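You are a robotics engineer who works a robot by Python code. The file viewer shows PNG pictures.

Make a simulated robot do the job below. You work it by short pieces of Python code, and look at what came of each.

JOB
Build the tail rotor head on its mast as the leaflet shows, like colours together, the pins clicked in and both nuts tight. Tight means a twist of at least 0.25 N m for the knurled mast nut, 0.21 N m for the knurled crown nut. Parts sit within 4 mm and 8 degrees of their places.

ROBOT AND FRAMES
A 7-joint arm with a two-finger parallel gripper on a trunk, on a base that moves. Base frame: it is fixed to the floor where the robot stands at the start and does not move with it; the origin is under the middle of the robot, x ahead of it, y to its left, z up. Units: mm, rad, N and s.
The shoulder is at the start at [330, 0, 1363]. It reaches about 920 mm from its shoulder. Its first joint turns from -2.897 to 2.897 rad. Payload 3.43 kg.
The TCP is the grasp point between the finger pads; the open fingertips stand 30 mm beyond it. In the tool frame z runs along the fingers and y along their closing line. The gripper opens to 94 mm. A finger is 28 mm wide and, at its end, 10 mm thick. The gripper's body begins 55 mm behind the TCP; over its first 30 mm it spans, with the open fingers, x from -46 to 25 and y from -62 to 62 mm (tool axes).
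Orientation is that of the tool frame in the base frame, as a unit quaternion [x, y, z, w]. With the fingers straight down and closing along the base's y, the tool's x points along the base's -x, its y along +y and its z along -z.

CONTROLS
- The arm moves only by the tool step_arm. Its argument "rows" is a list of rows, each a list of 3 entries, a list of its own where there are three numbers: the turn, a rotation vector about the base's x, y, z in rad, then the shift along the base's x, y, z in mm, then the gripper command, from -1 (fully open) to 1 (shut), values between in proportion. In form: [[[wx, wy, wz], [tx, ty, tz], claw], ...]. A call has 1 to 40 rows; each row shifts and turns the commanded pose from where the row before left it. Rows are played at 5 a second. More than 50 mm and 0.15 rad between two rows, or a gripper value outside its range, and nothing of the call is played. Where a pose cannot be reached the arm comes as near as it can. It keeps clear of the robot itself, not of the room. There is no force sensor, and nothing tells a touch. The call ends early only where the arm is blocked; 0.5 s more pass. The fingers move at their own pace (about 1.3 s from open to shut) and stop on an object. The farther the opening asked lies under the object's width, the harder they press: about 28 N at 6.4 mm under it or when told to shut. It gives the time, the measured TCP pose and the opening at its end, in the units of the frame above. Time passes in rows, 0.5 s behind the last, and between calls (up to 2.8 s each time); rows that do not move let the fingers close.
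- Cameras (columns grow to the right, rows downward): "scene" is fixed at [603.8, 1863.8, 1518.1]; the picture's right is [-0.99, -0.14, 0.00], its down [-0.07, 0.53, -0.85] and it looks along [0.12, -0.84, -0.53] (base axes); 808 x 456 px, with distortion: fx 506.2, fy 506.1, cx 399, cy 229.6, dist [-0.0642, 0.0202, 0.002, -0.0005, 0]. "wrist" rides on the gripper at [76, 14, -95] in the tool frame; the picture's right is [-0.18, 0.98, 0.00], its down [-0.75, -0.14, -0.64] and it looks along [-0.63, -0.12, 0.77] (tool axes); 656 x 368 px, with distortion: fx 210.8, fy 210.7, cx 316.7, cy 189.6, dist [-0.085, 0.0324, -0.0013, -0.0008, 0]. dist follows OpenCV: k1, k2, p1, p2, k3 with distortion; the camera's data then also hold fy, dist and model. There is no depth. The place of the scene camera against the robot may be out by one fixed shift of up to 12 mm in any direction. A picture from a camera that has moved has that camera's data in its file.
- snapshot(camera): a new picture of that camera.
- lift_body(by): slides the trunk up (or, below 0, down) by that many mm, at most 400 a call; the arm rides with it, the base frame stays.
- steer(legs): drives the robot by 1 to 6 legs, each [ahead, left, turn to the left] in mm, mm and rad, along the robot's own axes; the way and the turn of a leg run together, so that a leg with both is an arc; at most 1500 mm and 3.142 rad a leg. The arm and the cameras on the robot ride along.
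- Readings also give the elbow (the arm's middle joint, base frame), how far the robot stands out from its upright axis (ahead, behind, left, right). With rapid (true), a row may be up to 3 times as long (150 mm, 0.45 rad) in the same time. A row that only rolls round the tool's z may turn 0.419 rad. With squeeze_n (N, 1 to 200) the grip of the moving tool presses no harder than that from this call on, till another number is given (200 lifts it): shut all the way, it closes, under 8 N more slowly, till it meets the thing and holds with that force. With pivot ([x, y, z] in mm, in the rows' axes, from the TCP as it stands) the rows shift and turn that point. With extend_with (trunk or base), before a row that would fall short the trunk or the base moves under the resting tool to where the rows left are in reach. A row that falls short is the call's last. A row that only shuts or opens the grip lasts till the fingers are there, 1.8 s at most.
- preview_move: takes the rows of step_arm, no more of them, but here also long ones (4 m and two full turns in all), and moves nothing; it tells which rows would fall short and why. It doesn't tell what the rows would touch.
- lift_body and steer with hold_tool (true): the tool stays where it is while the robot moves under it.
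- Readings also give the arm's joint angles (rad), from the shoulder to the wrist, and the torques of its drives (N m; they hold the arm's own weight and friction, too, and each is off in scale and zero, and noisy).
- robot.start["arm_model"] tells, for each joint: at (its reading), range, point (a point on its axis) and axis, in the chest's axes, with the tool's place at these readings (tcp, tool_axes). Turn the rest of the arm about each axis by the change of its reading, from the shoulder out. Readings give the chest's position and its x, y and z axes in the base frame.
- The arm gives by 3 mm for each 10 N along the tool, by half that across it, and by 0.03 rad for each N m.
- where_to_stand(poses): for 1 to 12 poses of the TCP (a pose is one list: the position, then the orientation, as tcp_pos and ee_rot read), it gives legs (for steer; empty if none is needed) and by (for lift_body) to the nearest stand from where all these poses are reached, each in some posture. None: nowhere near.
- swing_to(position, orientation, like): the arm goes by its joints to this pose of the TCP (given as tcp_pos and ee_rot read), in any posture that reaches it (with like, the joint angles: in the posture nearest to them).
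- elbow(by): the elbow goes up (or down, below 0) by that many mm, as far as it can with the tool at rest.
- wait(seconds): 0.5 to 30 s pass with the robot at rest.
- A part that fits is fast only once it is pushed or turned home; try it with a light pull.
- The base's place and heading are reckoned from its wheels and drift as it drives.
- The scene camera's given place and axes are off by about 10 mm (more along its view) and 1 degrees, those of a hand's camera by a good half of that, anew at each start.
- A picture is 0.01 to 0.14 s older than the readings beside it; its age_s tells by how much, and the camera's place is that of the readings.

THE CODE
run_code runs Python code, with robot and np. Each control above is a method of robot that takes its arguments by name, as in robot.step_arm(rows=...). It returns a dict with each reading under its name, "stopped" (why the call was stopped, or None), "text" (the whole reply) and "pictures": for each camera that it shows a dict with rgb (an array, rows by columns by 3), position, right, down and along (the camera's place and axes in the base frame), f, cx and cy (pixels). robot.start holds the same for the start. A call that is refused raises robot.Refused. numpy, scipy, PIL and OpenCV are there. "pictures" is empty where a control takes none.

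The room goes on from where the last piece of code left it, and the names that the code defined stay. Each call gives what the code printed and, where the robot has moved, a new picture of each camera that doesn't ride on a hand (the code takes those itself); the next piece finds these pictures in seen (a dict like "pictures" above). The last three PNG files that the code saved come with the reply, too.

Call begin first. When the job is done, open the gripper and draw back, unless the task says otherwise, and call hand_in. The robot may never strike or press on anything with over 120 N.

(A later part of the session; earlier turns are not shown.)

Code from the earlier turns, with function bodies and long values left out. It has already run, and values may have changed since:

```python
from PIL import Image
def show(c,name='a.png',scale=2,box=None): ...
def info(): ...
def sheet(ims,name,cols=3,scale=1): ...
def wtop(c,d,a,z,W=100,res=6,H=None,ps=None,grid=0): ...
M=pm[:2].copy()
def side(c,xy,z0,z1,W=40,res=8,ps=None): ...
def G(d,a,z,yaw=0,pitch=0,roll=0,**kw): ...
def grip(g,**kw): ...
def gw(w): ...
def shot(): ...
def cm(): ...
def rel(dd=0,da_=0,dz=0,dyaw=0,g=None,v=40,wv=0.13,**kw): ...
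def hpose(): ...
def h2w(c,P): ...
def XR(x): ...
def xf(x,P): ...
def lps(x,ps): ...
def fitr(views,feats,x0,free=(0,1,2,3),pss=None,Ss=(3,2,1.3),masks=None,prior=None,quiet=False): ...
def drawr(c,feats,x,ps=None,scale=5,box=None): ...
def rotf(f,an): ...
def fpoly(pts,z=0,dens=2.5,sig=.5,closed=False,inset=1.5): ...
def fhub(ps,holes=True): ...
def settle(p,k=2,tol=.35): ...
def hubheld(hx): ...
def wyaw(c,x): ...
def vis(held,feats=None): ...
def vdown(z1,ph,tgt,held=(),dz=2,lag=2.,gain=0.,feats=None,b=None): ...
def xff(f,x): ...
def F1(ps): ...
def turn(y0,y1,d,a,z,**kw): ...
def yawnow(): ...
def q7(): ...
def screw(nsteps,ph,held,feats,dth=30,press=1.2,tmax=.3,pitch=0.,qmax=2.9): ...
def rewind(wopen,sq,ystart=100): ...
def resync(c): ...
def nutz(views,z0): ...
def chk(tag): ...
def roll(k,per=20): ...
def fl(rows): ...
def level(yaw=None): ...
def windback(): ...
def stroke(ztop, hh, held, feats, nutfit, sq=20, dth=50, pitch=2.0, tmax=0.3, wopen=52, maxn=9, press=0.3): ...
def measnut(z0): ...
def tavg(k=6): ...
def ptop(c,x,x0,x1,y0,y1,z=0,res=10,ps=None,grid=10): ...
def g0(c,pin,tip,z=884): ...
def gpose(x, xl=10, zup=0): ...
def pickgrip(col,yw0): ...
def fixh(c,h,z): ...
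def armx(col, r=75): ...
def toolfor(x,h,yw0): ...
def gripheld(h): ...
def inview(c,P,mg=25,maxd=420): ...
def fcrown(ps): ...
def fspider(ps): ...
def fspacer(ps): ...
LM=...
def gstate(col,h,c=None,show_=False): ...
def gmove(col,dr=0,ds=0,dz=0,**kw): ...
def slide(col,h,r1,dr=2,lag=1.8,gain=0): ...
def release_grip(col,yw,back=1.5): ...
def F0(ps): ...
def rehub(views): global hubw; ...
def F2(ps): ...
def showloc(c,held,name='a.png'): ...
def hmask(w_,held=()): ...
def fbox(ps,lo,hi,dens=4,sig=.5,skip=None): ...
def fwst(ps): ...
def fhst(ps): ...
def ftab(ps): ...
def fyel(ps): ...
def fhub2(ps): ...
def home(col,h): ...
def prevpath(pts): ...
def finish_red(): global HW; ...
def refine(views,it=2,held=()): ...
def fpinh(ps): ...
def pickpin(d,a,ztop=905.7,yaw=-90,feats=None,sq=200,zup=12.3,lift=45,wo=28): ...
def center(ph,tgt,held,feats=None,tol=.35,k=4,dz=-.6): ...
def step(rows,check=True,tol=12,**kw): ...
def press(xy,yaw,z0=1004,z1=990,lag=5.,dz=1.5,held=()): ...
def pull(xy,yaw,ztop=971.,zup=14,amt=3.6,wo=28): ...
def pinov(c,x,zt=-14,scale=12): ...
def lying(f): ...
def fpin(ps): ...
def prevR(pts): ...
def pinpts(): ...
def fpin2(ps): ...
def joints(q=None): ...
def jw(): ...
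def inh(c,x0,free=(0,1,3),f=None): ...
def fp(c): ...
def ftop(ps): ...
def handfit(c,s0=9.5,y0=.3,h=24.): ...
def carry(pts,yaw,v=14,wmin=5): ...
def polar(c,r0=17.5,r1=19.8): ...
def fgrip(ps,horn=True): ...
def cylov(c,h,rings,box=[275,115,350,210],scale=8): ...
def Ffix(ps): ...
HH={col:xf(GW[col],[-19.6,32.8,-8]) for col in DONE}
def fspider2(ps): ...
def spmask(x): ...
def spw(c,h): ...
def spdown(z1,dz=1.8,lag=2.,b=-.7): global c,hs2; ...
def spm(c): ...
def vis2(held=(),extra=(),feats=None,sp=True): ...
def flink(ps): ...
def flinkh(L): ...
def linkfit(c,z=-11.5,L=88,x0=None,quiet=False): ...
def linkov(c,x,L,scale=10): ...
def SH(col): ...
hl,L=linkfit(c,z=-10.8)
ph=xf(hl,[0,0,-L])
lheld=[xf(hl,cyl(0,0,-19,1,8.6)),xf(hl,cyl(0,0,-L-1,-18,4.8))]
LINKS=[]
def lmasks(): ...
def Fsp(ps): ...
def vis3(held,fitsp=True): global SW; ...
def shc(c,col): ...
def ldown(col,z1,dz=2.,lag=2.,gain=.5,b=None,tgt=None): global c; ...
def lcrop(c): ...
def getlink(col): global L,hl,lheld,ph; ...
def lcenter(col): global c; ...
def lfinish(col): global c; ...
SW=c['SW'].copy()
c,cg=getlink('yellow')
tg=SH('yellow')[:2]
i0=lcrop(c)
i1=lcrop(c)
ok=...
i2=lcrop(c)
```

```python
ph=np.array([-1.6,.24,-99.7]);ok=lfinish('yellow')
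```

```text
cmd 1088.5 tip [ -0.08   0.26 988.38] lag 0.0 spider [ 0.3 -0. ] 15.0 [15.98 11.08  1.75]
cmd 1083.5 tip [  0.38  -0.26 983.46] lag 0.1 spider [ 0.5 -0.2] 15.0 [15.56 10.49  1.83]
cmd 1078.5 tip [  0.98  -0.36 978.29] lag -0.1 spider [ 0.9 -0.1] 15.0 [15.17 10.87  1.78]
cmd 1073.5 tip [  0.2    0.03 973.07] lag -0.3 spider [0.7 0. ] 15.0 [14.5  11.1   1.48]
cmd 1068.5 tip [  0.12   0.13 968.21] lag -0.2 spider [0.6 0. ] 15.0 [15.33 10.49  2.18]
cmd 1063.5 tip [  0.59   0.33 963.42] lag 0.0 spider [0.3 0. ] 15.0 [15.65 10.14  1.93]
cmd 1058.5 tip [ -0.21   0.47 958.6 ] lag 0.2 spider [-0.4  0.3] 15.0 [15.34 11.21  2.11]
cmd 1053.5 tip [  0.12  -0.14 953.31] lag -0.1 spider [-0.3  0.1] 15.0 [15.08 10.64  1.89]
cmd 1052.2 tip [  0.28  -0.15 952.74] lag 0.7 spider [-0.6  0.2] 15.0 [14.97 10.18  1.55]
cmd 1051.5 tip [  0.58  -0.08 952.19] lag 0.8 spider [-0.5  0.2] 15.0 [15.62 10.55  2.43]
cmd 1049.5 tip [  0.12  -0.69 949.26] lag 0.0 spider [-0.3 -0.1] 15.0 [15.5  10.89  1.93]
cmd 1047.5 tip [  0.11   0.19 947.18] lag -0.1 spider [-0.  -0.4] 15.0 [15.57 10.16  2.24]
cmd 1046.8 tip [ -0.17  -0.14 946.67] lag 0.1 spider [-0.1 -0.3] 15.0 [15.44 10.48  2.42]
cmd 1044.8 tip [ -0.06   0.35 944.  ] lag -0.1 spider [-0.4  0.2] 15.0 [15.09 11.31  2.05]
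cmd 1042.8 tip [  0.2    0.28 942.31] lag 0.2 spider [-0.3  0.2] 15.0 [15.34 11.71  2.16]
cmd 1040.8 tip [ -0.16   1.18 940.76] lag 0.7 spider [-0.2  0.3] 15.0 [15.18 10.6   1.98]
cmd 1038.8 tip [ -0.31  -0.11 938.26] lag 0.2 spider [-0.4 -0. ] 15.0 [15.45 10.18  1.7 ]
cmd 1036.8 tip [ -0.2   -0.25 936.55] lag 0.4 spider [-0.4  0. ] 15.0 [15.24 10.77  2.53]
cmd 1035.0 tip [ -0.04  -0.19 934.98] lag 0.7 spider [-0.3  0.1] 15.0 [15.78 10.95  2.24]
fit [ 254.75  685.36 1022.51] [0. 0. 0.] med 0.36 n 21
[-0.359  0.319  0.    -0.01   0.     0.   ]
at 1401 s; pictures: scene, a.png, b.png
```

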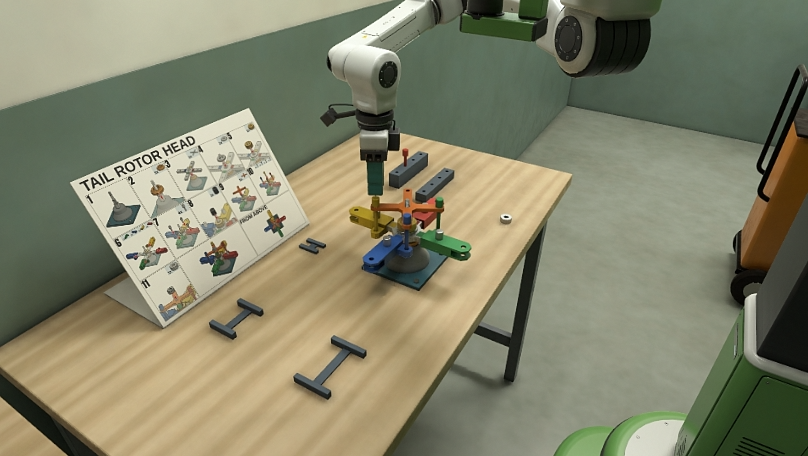

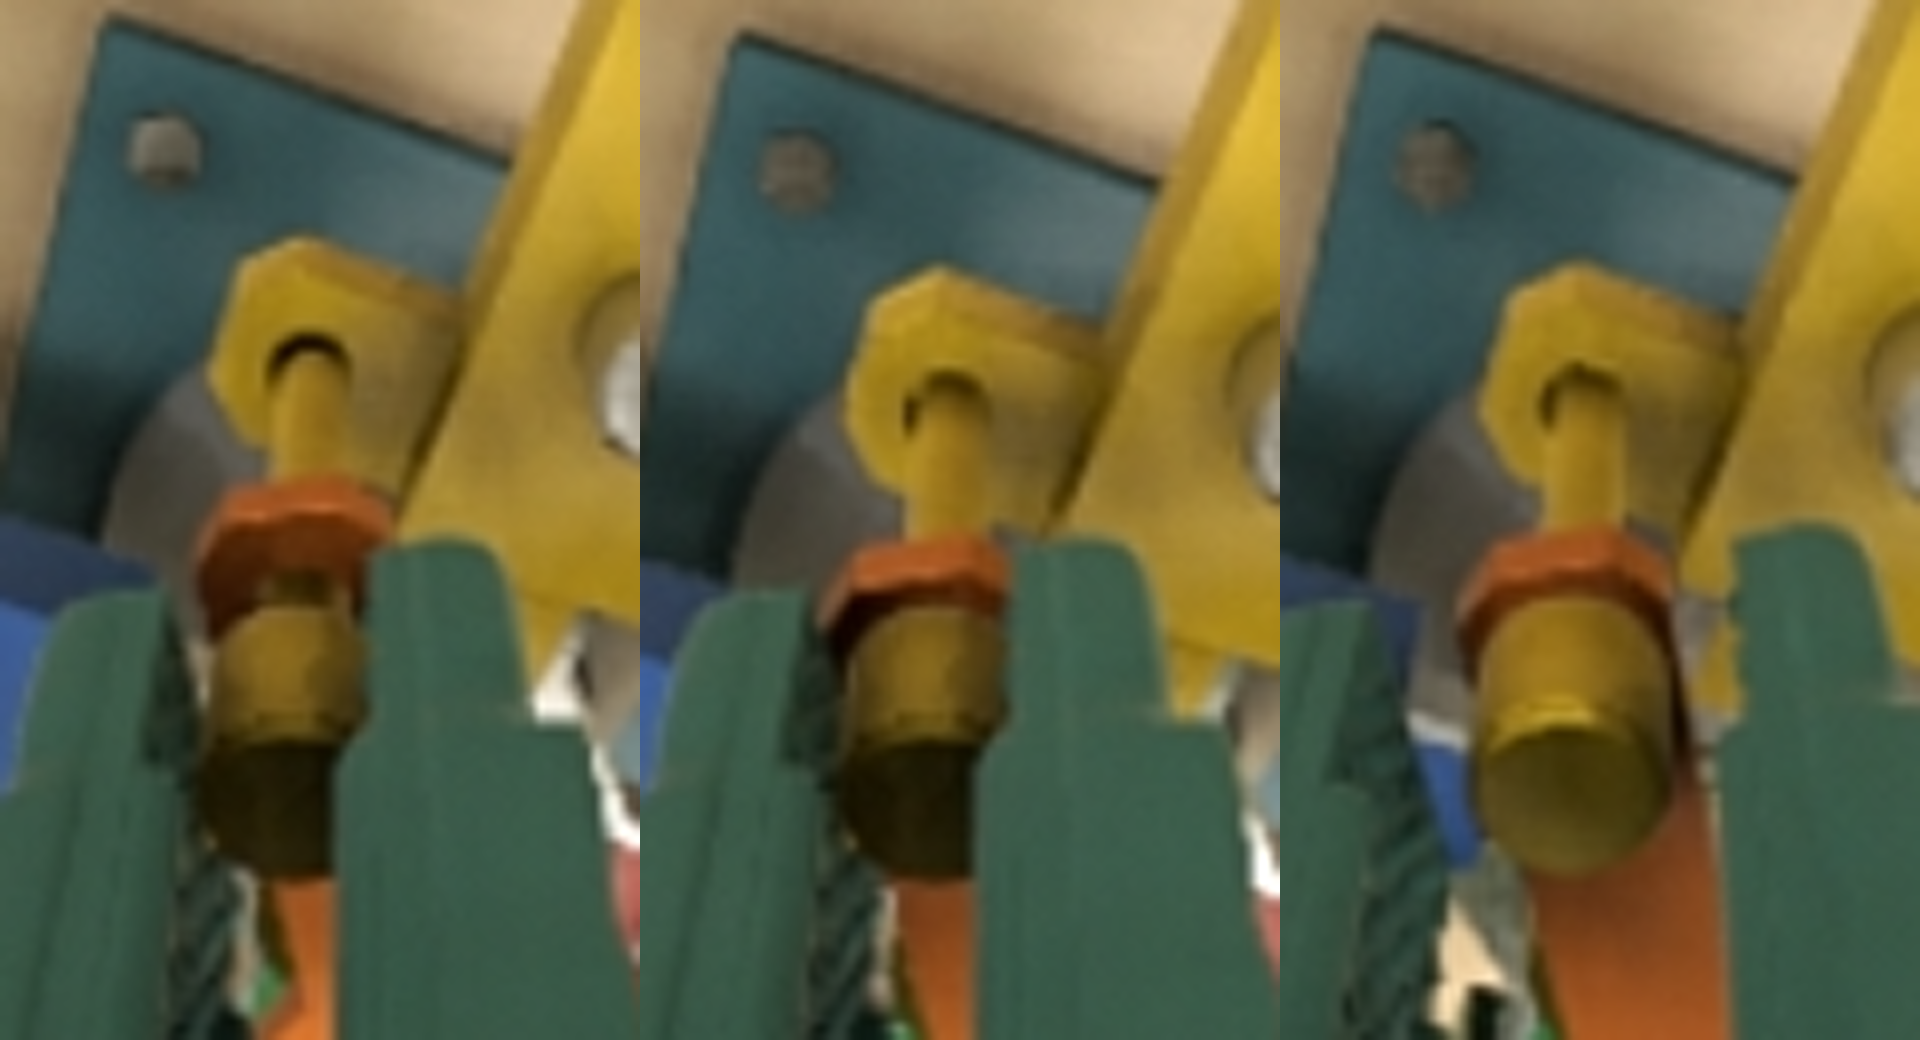

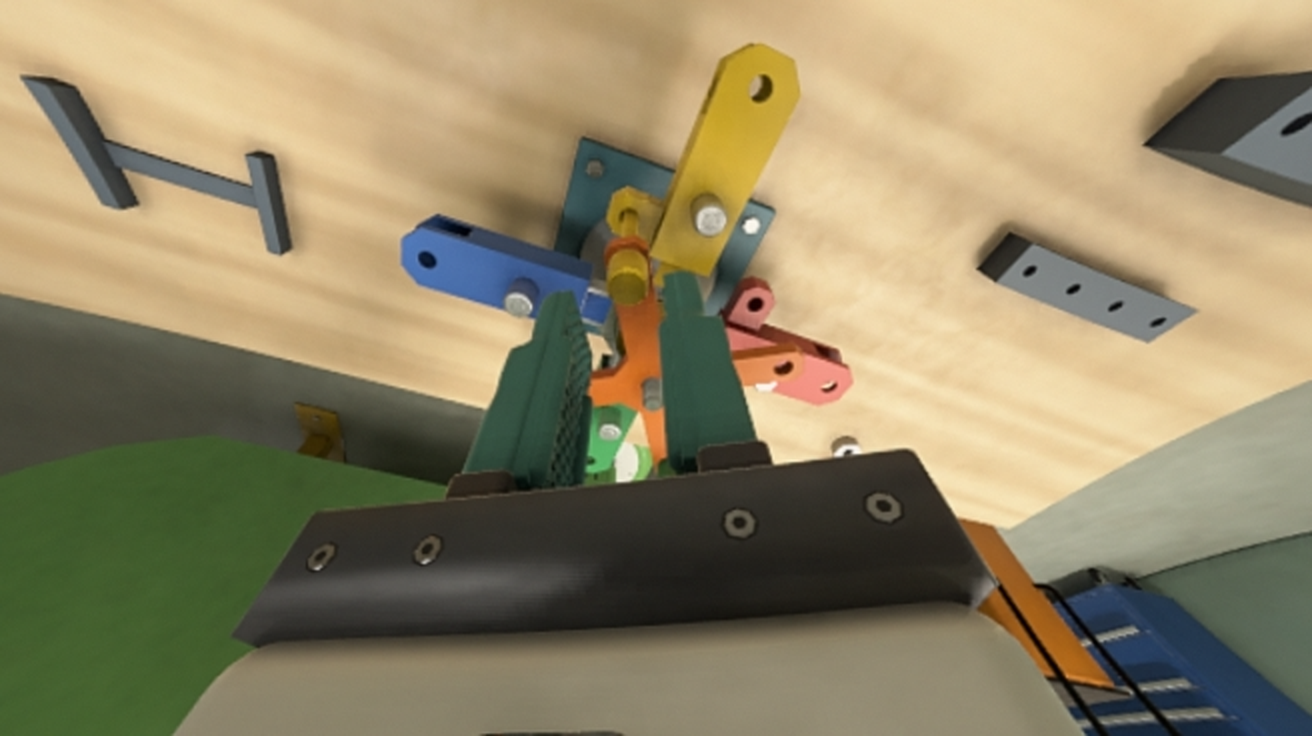

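```python
SW=c['SW'].copy();LM['spider']=(fspider2,SW);print(q7())
c,cg=getlink('red');Image.fromarray(np.hstack([linkov(cg,hl,L),linkov(c,hl,L)])).save('b.png')
tg=SH('red')[:2]
for Y in (-240,-220,-200): prevpath([(310,500,1130,-140),(270,540,1130,Y),(*tg,1130,Y),(*tg,1030,Y)])
```

```text
0.845
fit [399.99 318.05 951.23] [0. 0. 0.] med 0.24 n 33
fit [  2.42  -2.41 -12.3 ] [0. 0. 0.] med 0.34 n 32
fit [ -0.14   1.23 -12.3 ] [0. 0. 0.] med 0.26 n 32
w 14.7 z -12.574297420596281 [ 1.45 21.11  9.82  1.14  1.02  0.14 -0.03]
[ 1.01 21.81 11.43  0.32  1.11  0.23 -0.03] [ 1.098 -0.309 -0.5  ]
14.7
[ 365.  341. 1040.  -90.] 14.7
[ 345  445 1060  -80] 14.7
fit [ -0.7   0.6 -11.3] [0.   0.36 0.  ] med 0.09 n 45
L [np.float64(88.51)]
tip [ -0.7    1.15 -99.81]
9 every row is in reach
8 every row is in reach
8 every row is in reach
at 1418 s; pictures: scene, b.png
```

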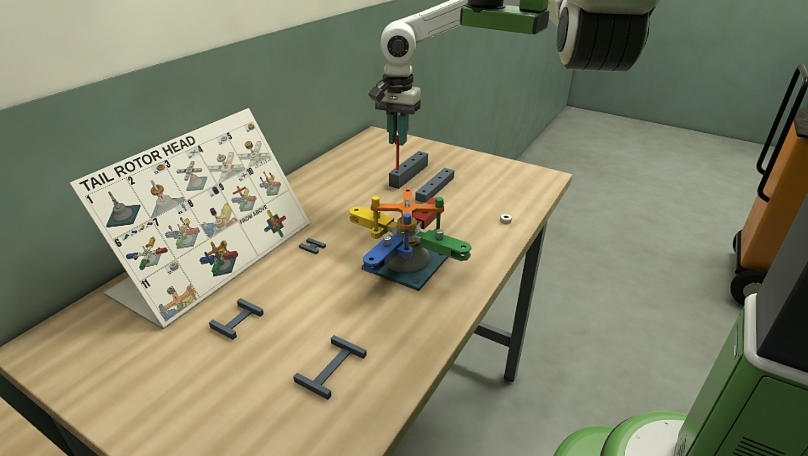

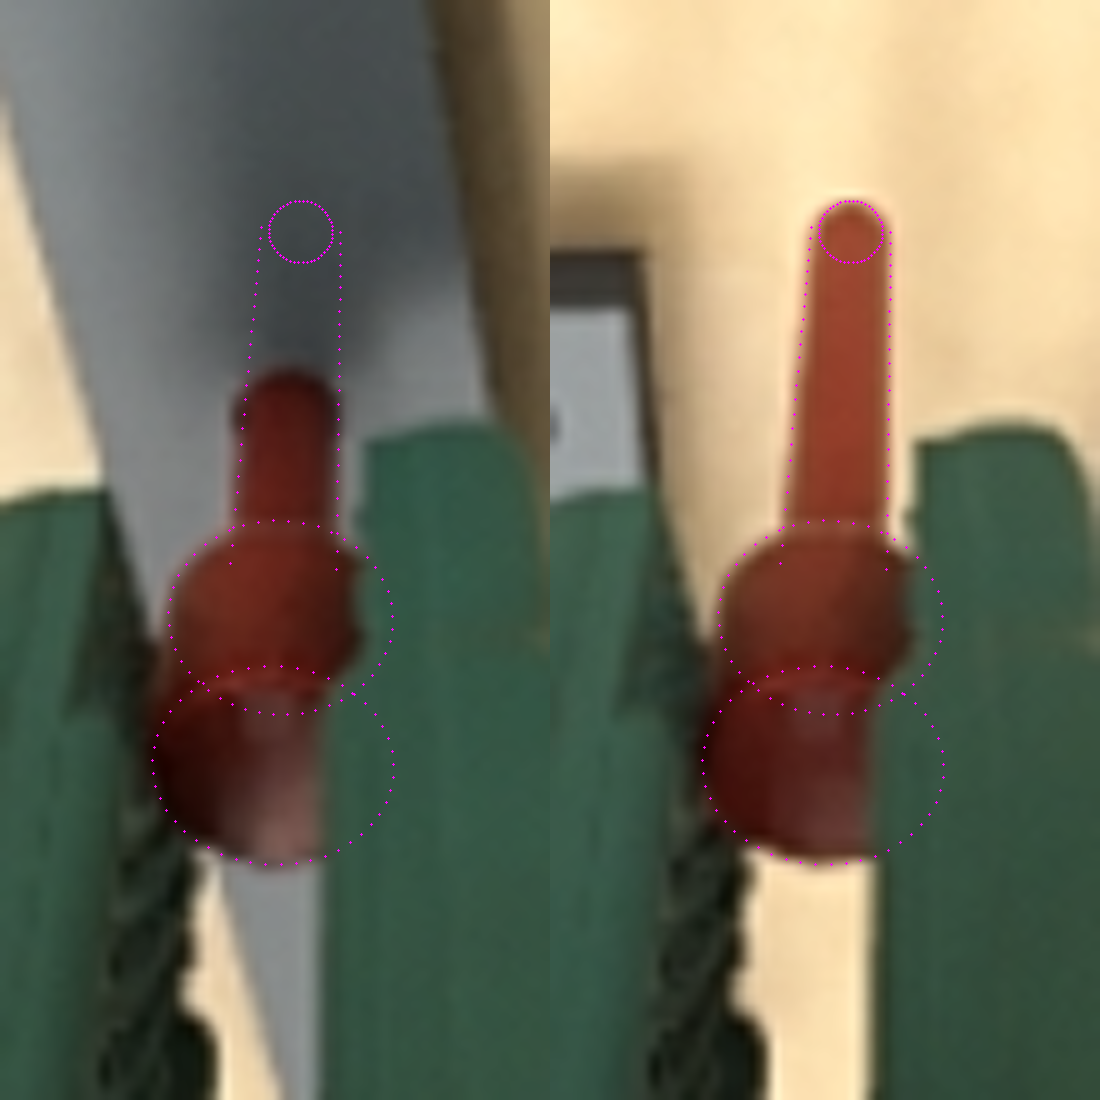

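```python
carry([(310,490,1100,-150),(270,540,1125,-240),(*tg,1125,-240),(*tg,1112,-240)],0);print(q7())
lcenter('red');i0=lcrop(c)
ok=ldown('red',1005.5,dz=2.2,gain=.4);i1=lcrop(c)
if ok: ok=ldown('red',992,dz=2.2,gain=.3)
i2=lcrop(c);Image.fromarray(np.hstack([i0,i1,i2])).save('a.png')
```

```text
[ 310  490 1100 -150] 14.7
[ 270  540 1125 -240] 14.7
[ 231.  598. 1125. -240.] 14.7
[ 231.  598. 1112. -240.] 14.7
2.231
[-1.78  0.84] [ 232.4  597.3 1011.1] [-0.622  0.324  0.     0.008  0.     0.   ] [-0.  -0.3 -0.7  0.8 -0.4  1.7]
[-0.25 -0.67] [ 230.8  598.6 1010.7] [-0.535  0.262  0.     0.006  0.     0.   ] [ 1.2  0.4 -0.1  0.2  0.4  1.2]
[ 0.42 -0.24] [ 230.1  598.1 1010.3] [-0.765  0.077  0.     0.009  0.     0.   ] [1.6 1.3 0.4 0.9 0.3 0.3]
[0.01 0.  ] [ 230.4  597.9 1009.3] [-0.724  0.154  0.     0.007  0.     0.   ] [-0.2  0.1 -0.2 -0.1  0.   0.3]
cmd 1108.3 tip [   0.73   -0.83 1007.69] lag 0.0 spider [-0.3  0.4] 14.7 [14.77  9.11  0.96]
cmd 1106.1 tip [   0.7     0.13 1005.15] lag -0.3 spider [-0.5  0.4] 14.7 [14.37  9.61  1.41]
cmd 1103.9 tip [   0.18   -0.46 1002.93] lag -0.2 spider [-0.1  0.5] 14.7 [14.36  9.8   1.64]
cmd 1101.7 tip [  -0.98    1.29 1000.86] lag -0.0 spider [ 0.9 -0.6] 14.7 [14.22  9.11  0.98]
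cmd 1099.5 tip [ -1.35   0.96 998.63] lag -0.1 spider [ 0.9 -0.7] 14.7 [14.32  9.83  1.08]
cmd 1097.3 tip [ -0.41   0.89 996.77] lag 0.3 spider [ 1.5 -1.1] 14.7 [14.55  9.58  0.79]
cmd 1095.1 tip [  0.55  -1.3  994.33] lag 0.0 spider [0.4 0.9] 14.7 [14.67  9.81  0.66]
cmd 1092.9 tip [ -0.12  -1.02 991.91] lag -0.2 spider [0.5 0.3] 14.7 [14.55  9.06  1.56]
at 1437 s; pictures: scene, a.png
```

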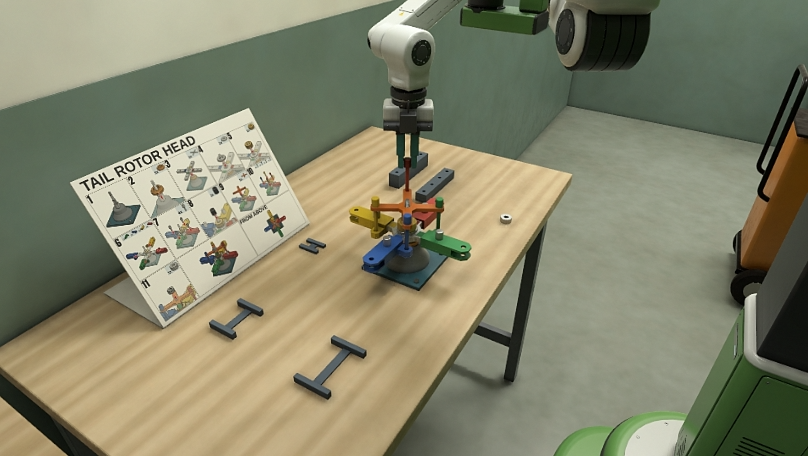

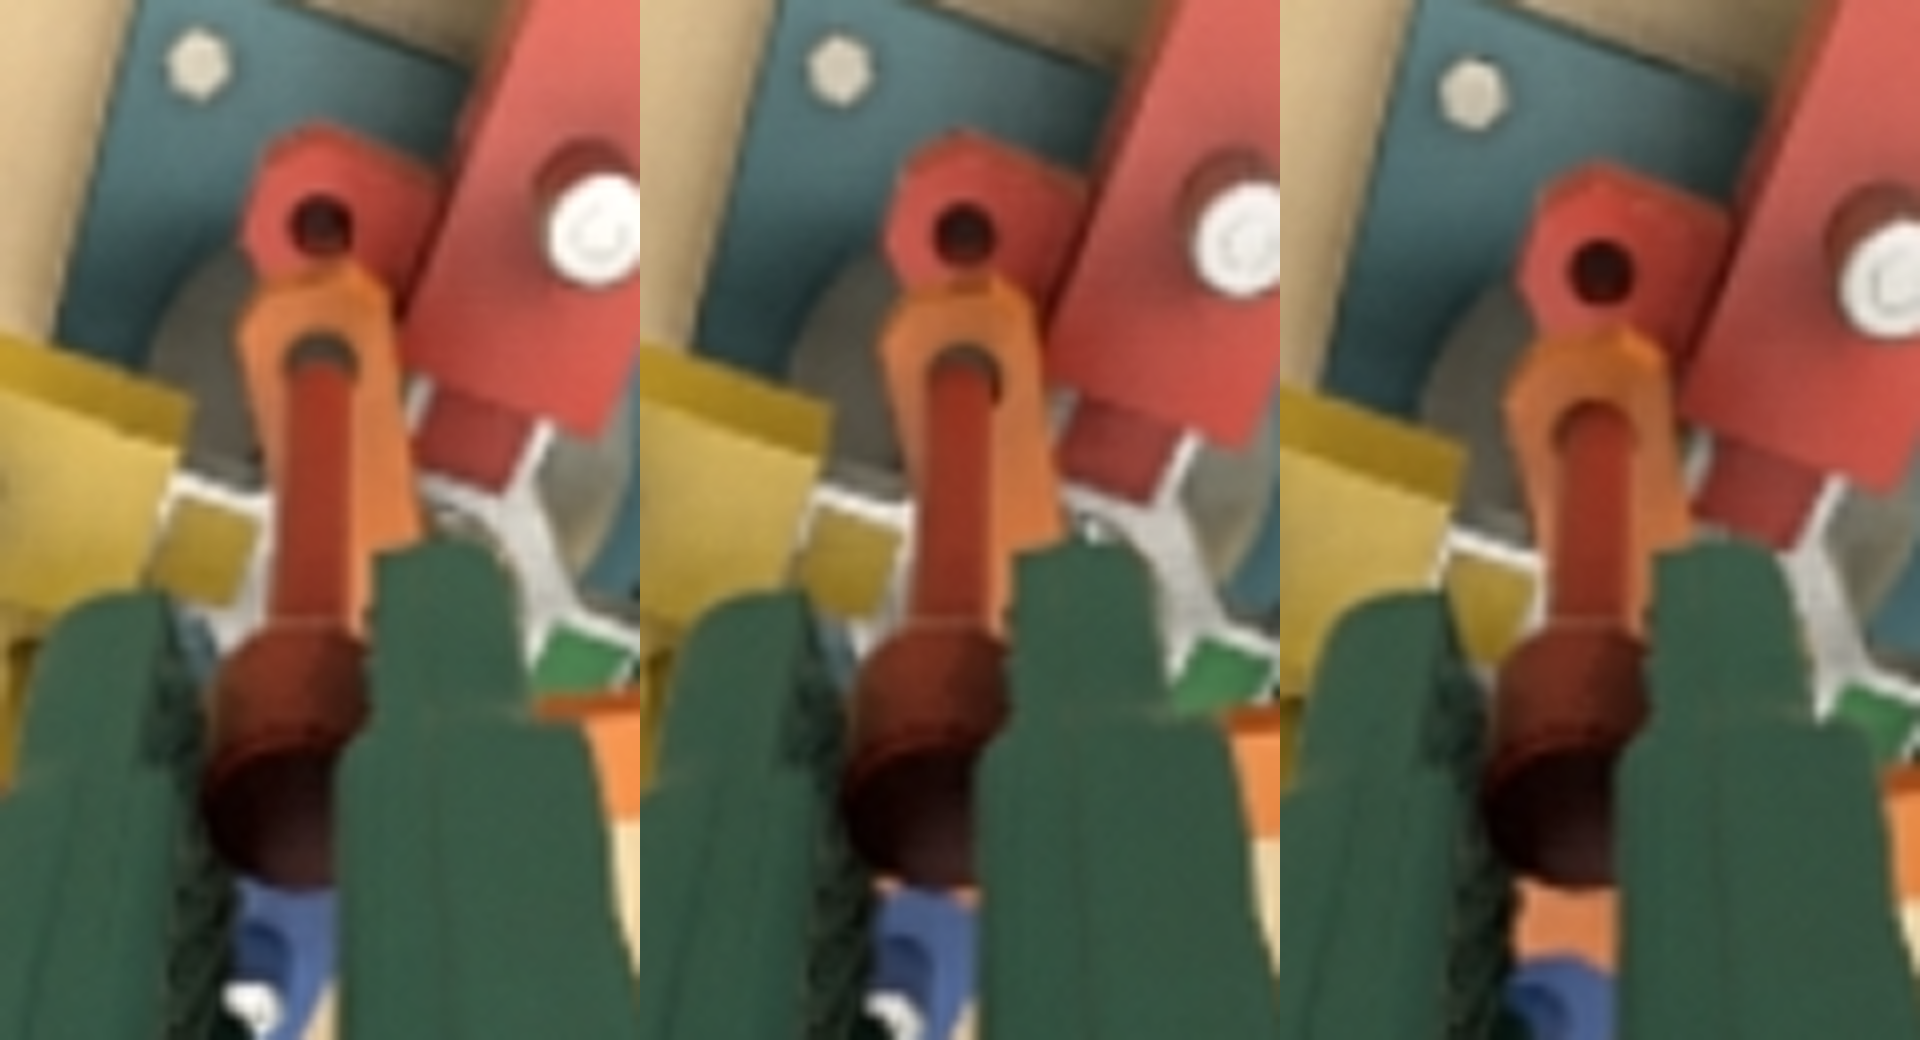

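```python
ok=lfinish('red')
```

```text
cmd 1087.9 tip [  0.06  -0.87 986.75] lag -0.3 spider [0.9 1.1] 14.7 [15.04  9.79  1.72]
cmd 1082.9 tip [  0.2   -1.06 982.3 ] lag 0.2 spider [0.8 1.2] 14.7 [14.86  9.76  1.01]
cmd 1077.9 tip [ -0.02  -0.41 976.87] lag -0.2 spider [ 1.3 -0.8] 14.7 [14.73  9.35  1.98]
cmd 1072.9 tip [  0.18  -0.03 971.92] lag -0.2 spider [0.5 1.5] 14.7 [14.16  8.97  1.55]
cmd 1067.9 tip [  0.26   0.08 966.53] lag -0.6 spider [0.9 0.9] 14.7 [14.94 10.07  1.57]
cmd 1062.9 tip [  0.26  -0.11 961.09] lag -1.0 spider [0.3 1. ] 14.7 [15.41  9.95  1.65]
cmd 1057.9 tip [  0.43  -0.21 956.41] lag -0.7 spider [0.5 1. ] 14.7 [15.48  9.66  1.67]
cmd 1053.5 tip [  0.03  -0.75 952.41] lag -0.3 spider [0.4 1.2] 14.7 [15.03  8.81  1.92]
cmd 1051.5 tip [  0.01  -0.16 949.84] lag -0.8 spider [0.4 0.9] 14.7 [14.19 10.25  2.14]
cmd 1049.5 tip [  0.11  -0.09 948.34] lag -0.3 spider [0.5 1.1] 14.7 [14.96  9.59  1.89]
cmd 1047.7 tip [  0.29  -0.06 946.74] lag -0.2 spider [0.5 1.1] 14.7 [14.45  9.07  0.99]
cmd 1045.7 tip [  0.61  -0.12 945.25] lag 0.0 spider [0.5 1.4] 14.7 [15.01  9.27  1.47]
cmd 1043.7 tip [  0.9   -0.33 942.89] lag -0.4 spider [0.7 1. ] 14.7 [14.6   9.53  1.86]
cmd 1041.7 tip [  0.71   0.05 940.96] lag -0.3 spider [1.2 1.4] 14.7 [15.66  9.38  1.57]
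cmd 1039.7 tip [  0.01  -0.29 939.03] lag -0.2 spider [0.7 1.4] 14.7 [15.23  9.77  2.69]
cmd 1037.7 tip [  0.28  -0.16 937.18] lag -0.1 spider [0.8 1.4] 14.6 [15.65  9.91  2.15]
cmd 1035.7 tip [  0.27  -0.15 934.78] lag -0.5 spider [0.8 1.2] 14.6 [14.78  9.49  3.28]
fit [ 230.78  597.52 1024.14] [0. 0. 0.] med 0.65 n 20
[0.322 1.103 0.    0.012 0.    0.   ]
at 1451 s; pictures: scene, a.png, b.png
```

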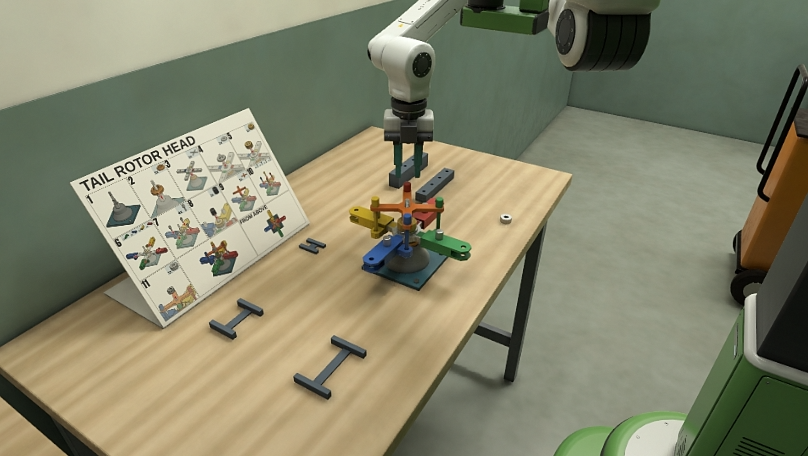

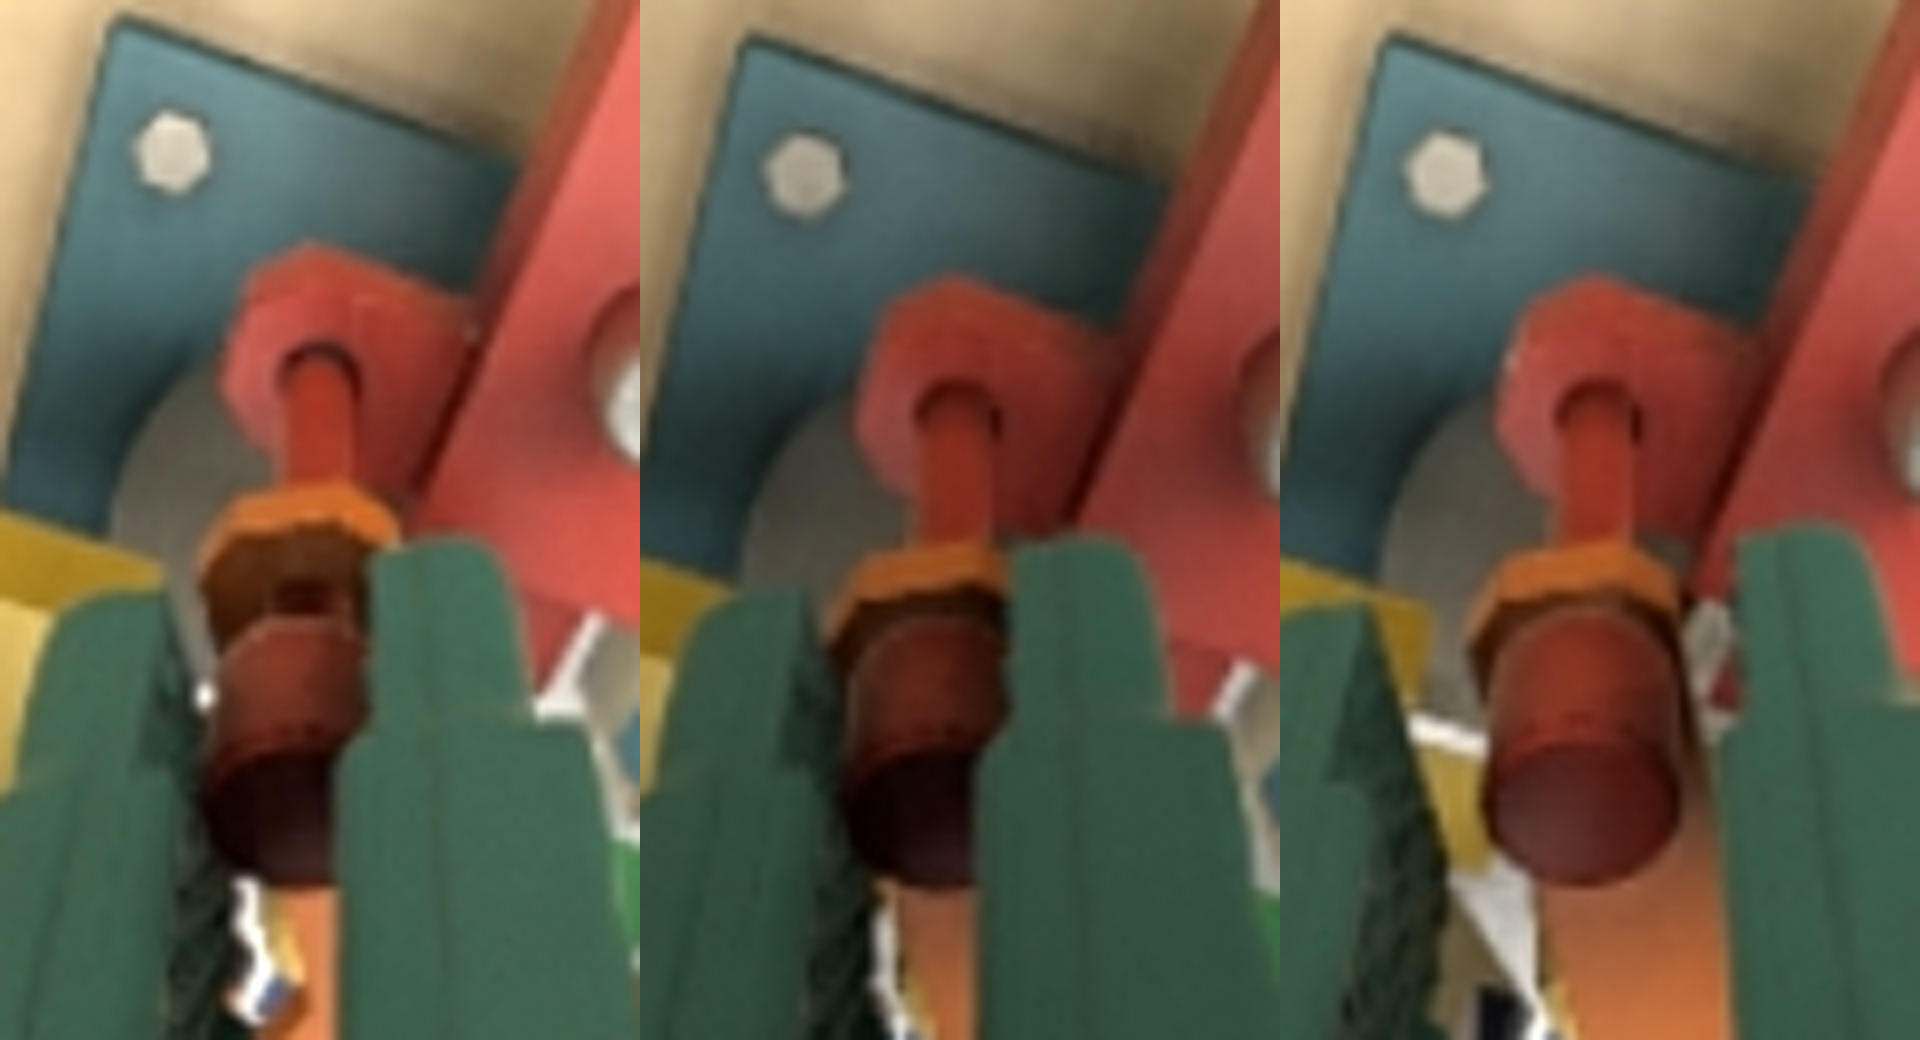

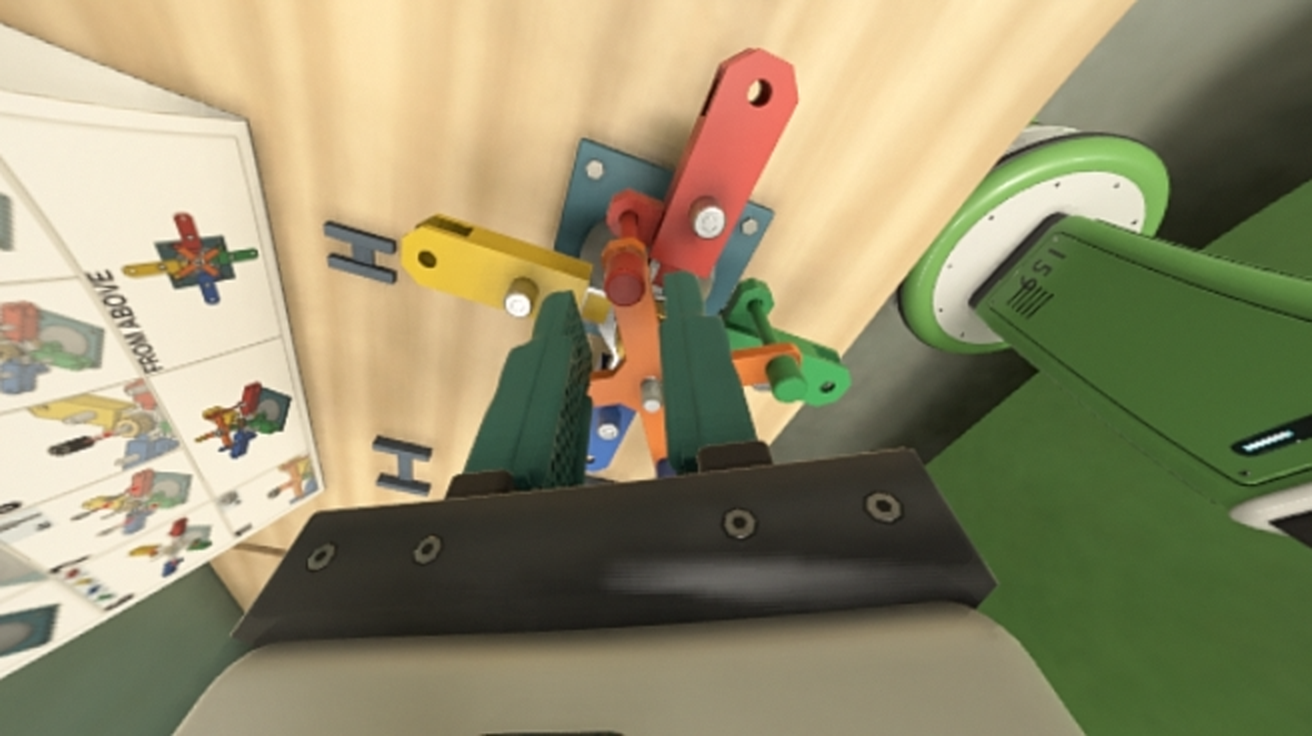

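```python
rel(dz=1100-cm()[2],v=15,g=gw(90))
G(280,560,1100,-150,v=25,wv=.145)
Y=-195;u=np.array([np.cos(np.radians(Y)),np.sin(np.radians(Y))])
Y=165-360
pt=M-135*u;print(pt)
G(*pt,1100,Y,v=25,wv=.145);G(*pt,1075,Y,48,v=20,wv=.1);G(*pt,1020,Y,48,v=12);info()
cs=vis2([],[],Fsp);show(cs,'a.png',2.8)
```

```text
[329.62  618.688]
t 1459.8 tcp [ 331.2  617.8 1019.8] yaw 164.5 z [-0.717  0.194 -0.67 ] w 89.8 q [0.604, 1.415, -2.075, 1.127, -0.925, 1.681, 0.691] elb [ 226.  408. 1290.]
at 1460 s; pictures: scene, a.png
```

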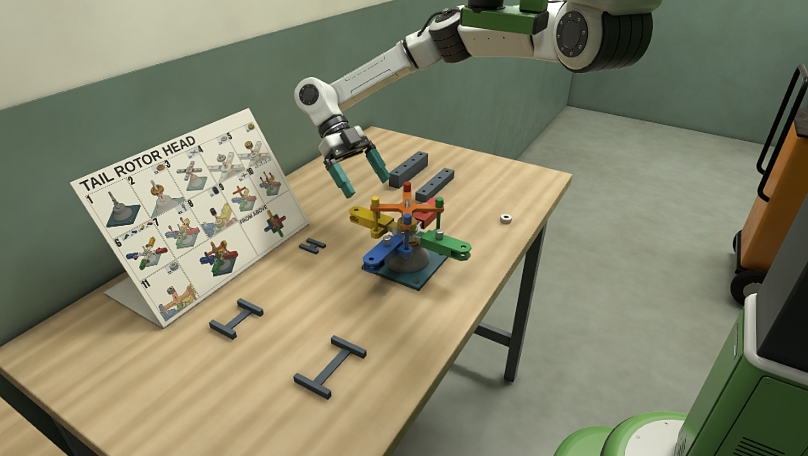

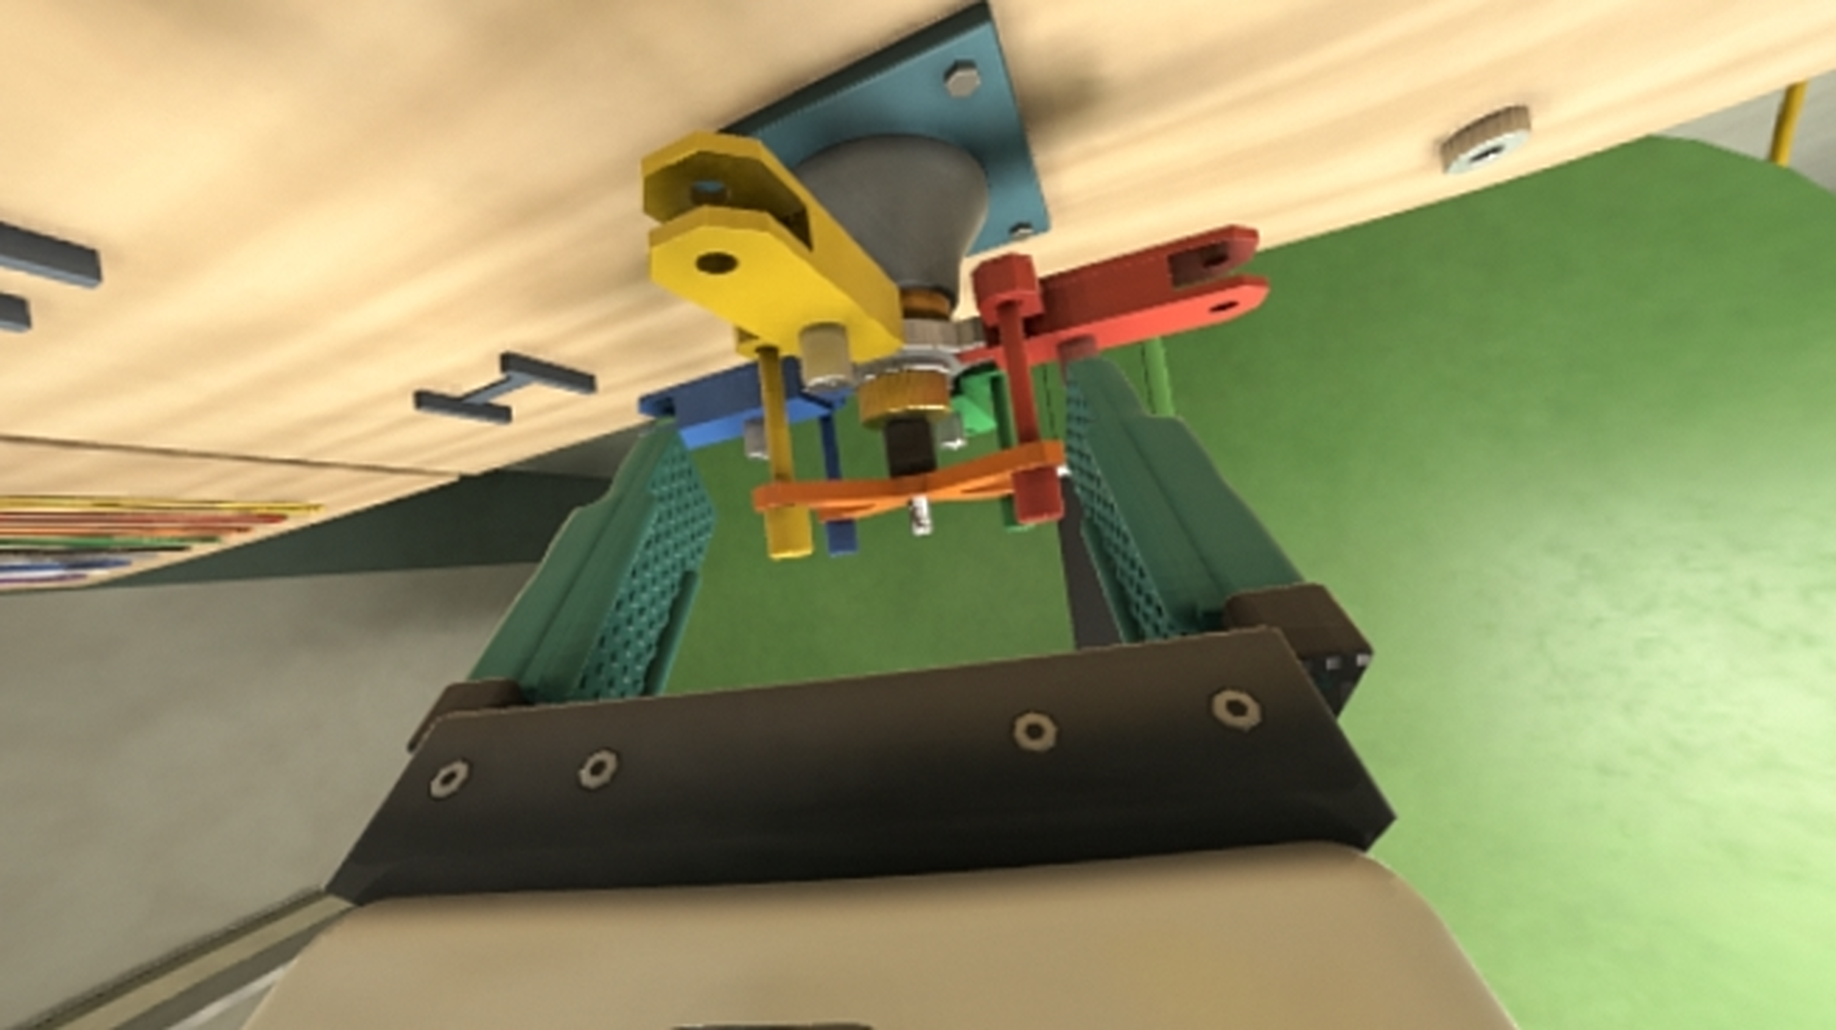

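```python
G(*(M-120*u),1008,Y,48,v=6);cs2=vis2([],[],Fsp)
Image.fromarray(side(cs2,M,905,1035,190,9)).save('a.png')
sheet([side(cs2,SH(k)[:2],985,1030,36,12) for k in ('red','green','blue','yellow')],'b.png',cols=4)
```

```text
at 1461 s; pictures: scene, a.png, b.png
```

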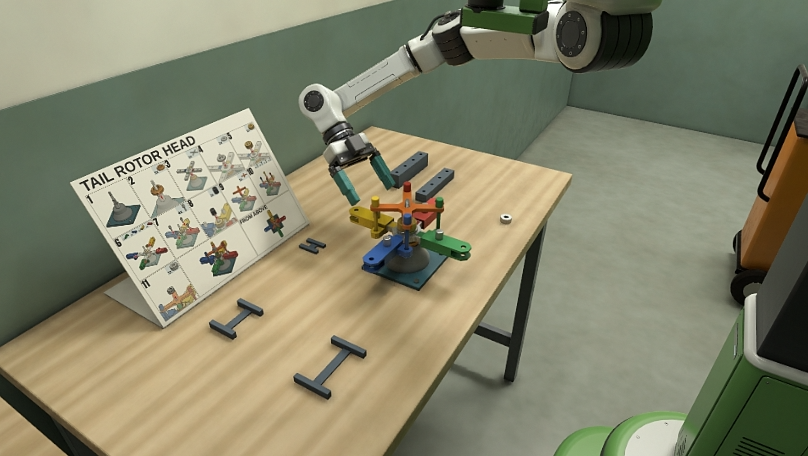

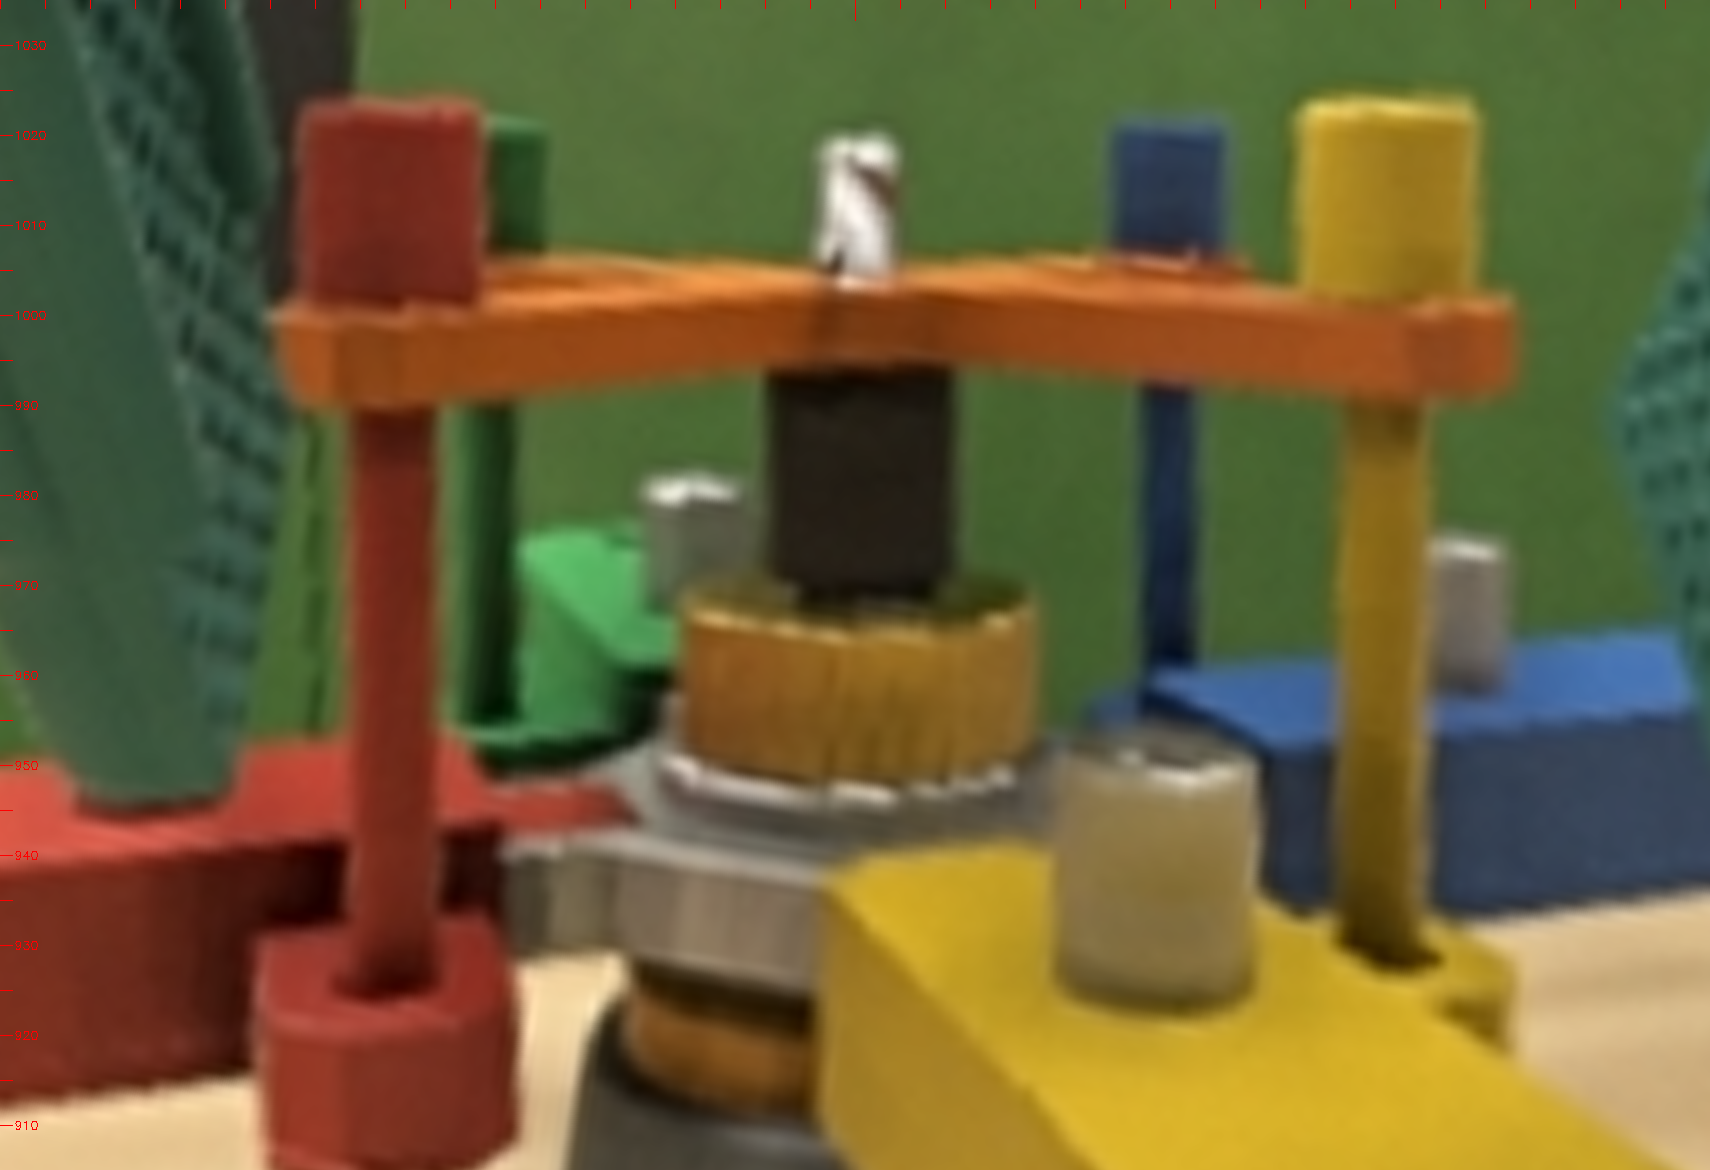

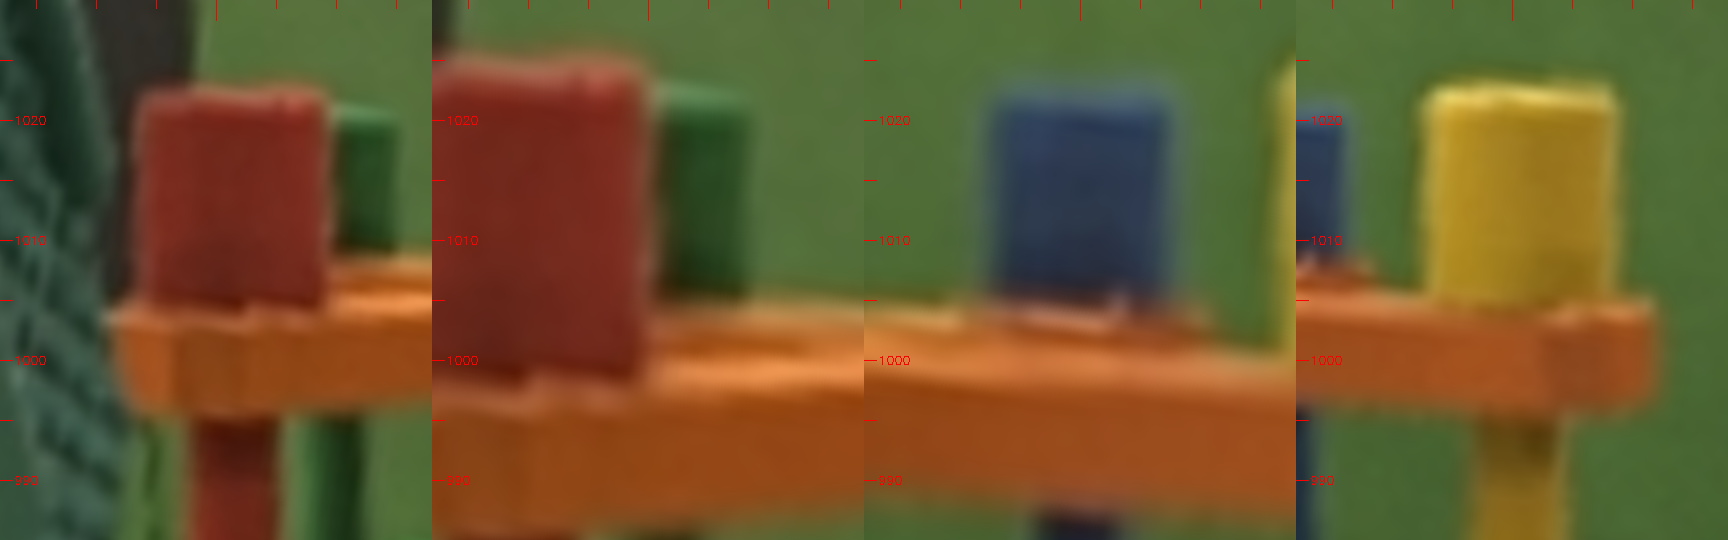

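```python
G(*pt,1085,Y,48,v=15);G(*pt,1105,Y,0,v=15,wv=.1)
G(260,520,1100,-100,v=25,wv=.145,g=gw(46))
cr=LM['crown'][1].copy()
G(120,420,1050,-45,v=25,wv=.145);G(cr[0],cr[1],960,-45,v=20);v1=shot();G(cr[0],cr[1],915,-45,v=10);v2=shot();info()
x=fitr([v2],fcrown,cr,free=(0,1),Ss=(5,3,2,1.3));h=fitr([v2],fcrown,[0,0,-41],free=(0,1,2),pss=[hpose()],Ss=(5,3,2,1.3))
show(v2,'a.png',2);Image.fromarray(wtop(v2,x[0],x[1],873.8,50,16)).save('b.png')
```

```text
t 1472.7 tcp [ 78.8 381.4 914.1] yaw -45.5 z [-0.002 -0.002 -1.   ] w 45.6 q [1.696, 1.56, -2.365, 2.121, -2.068, 0.927, -1.747] elb [-114.  212. 1332.]
fit [ 75.47 381.04 873.69] [0. 0. 0.] med 0.27 n 33
fit [ -2.16  -0.71 -38.85] [0. 0. 0.] med 0.23 n 32
at 1473 s; pictures: scene, a.png, b.png
```

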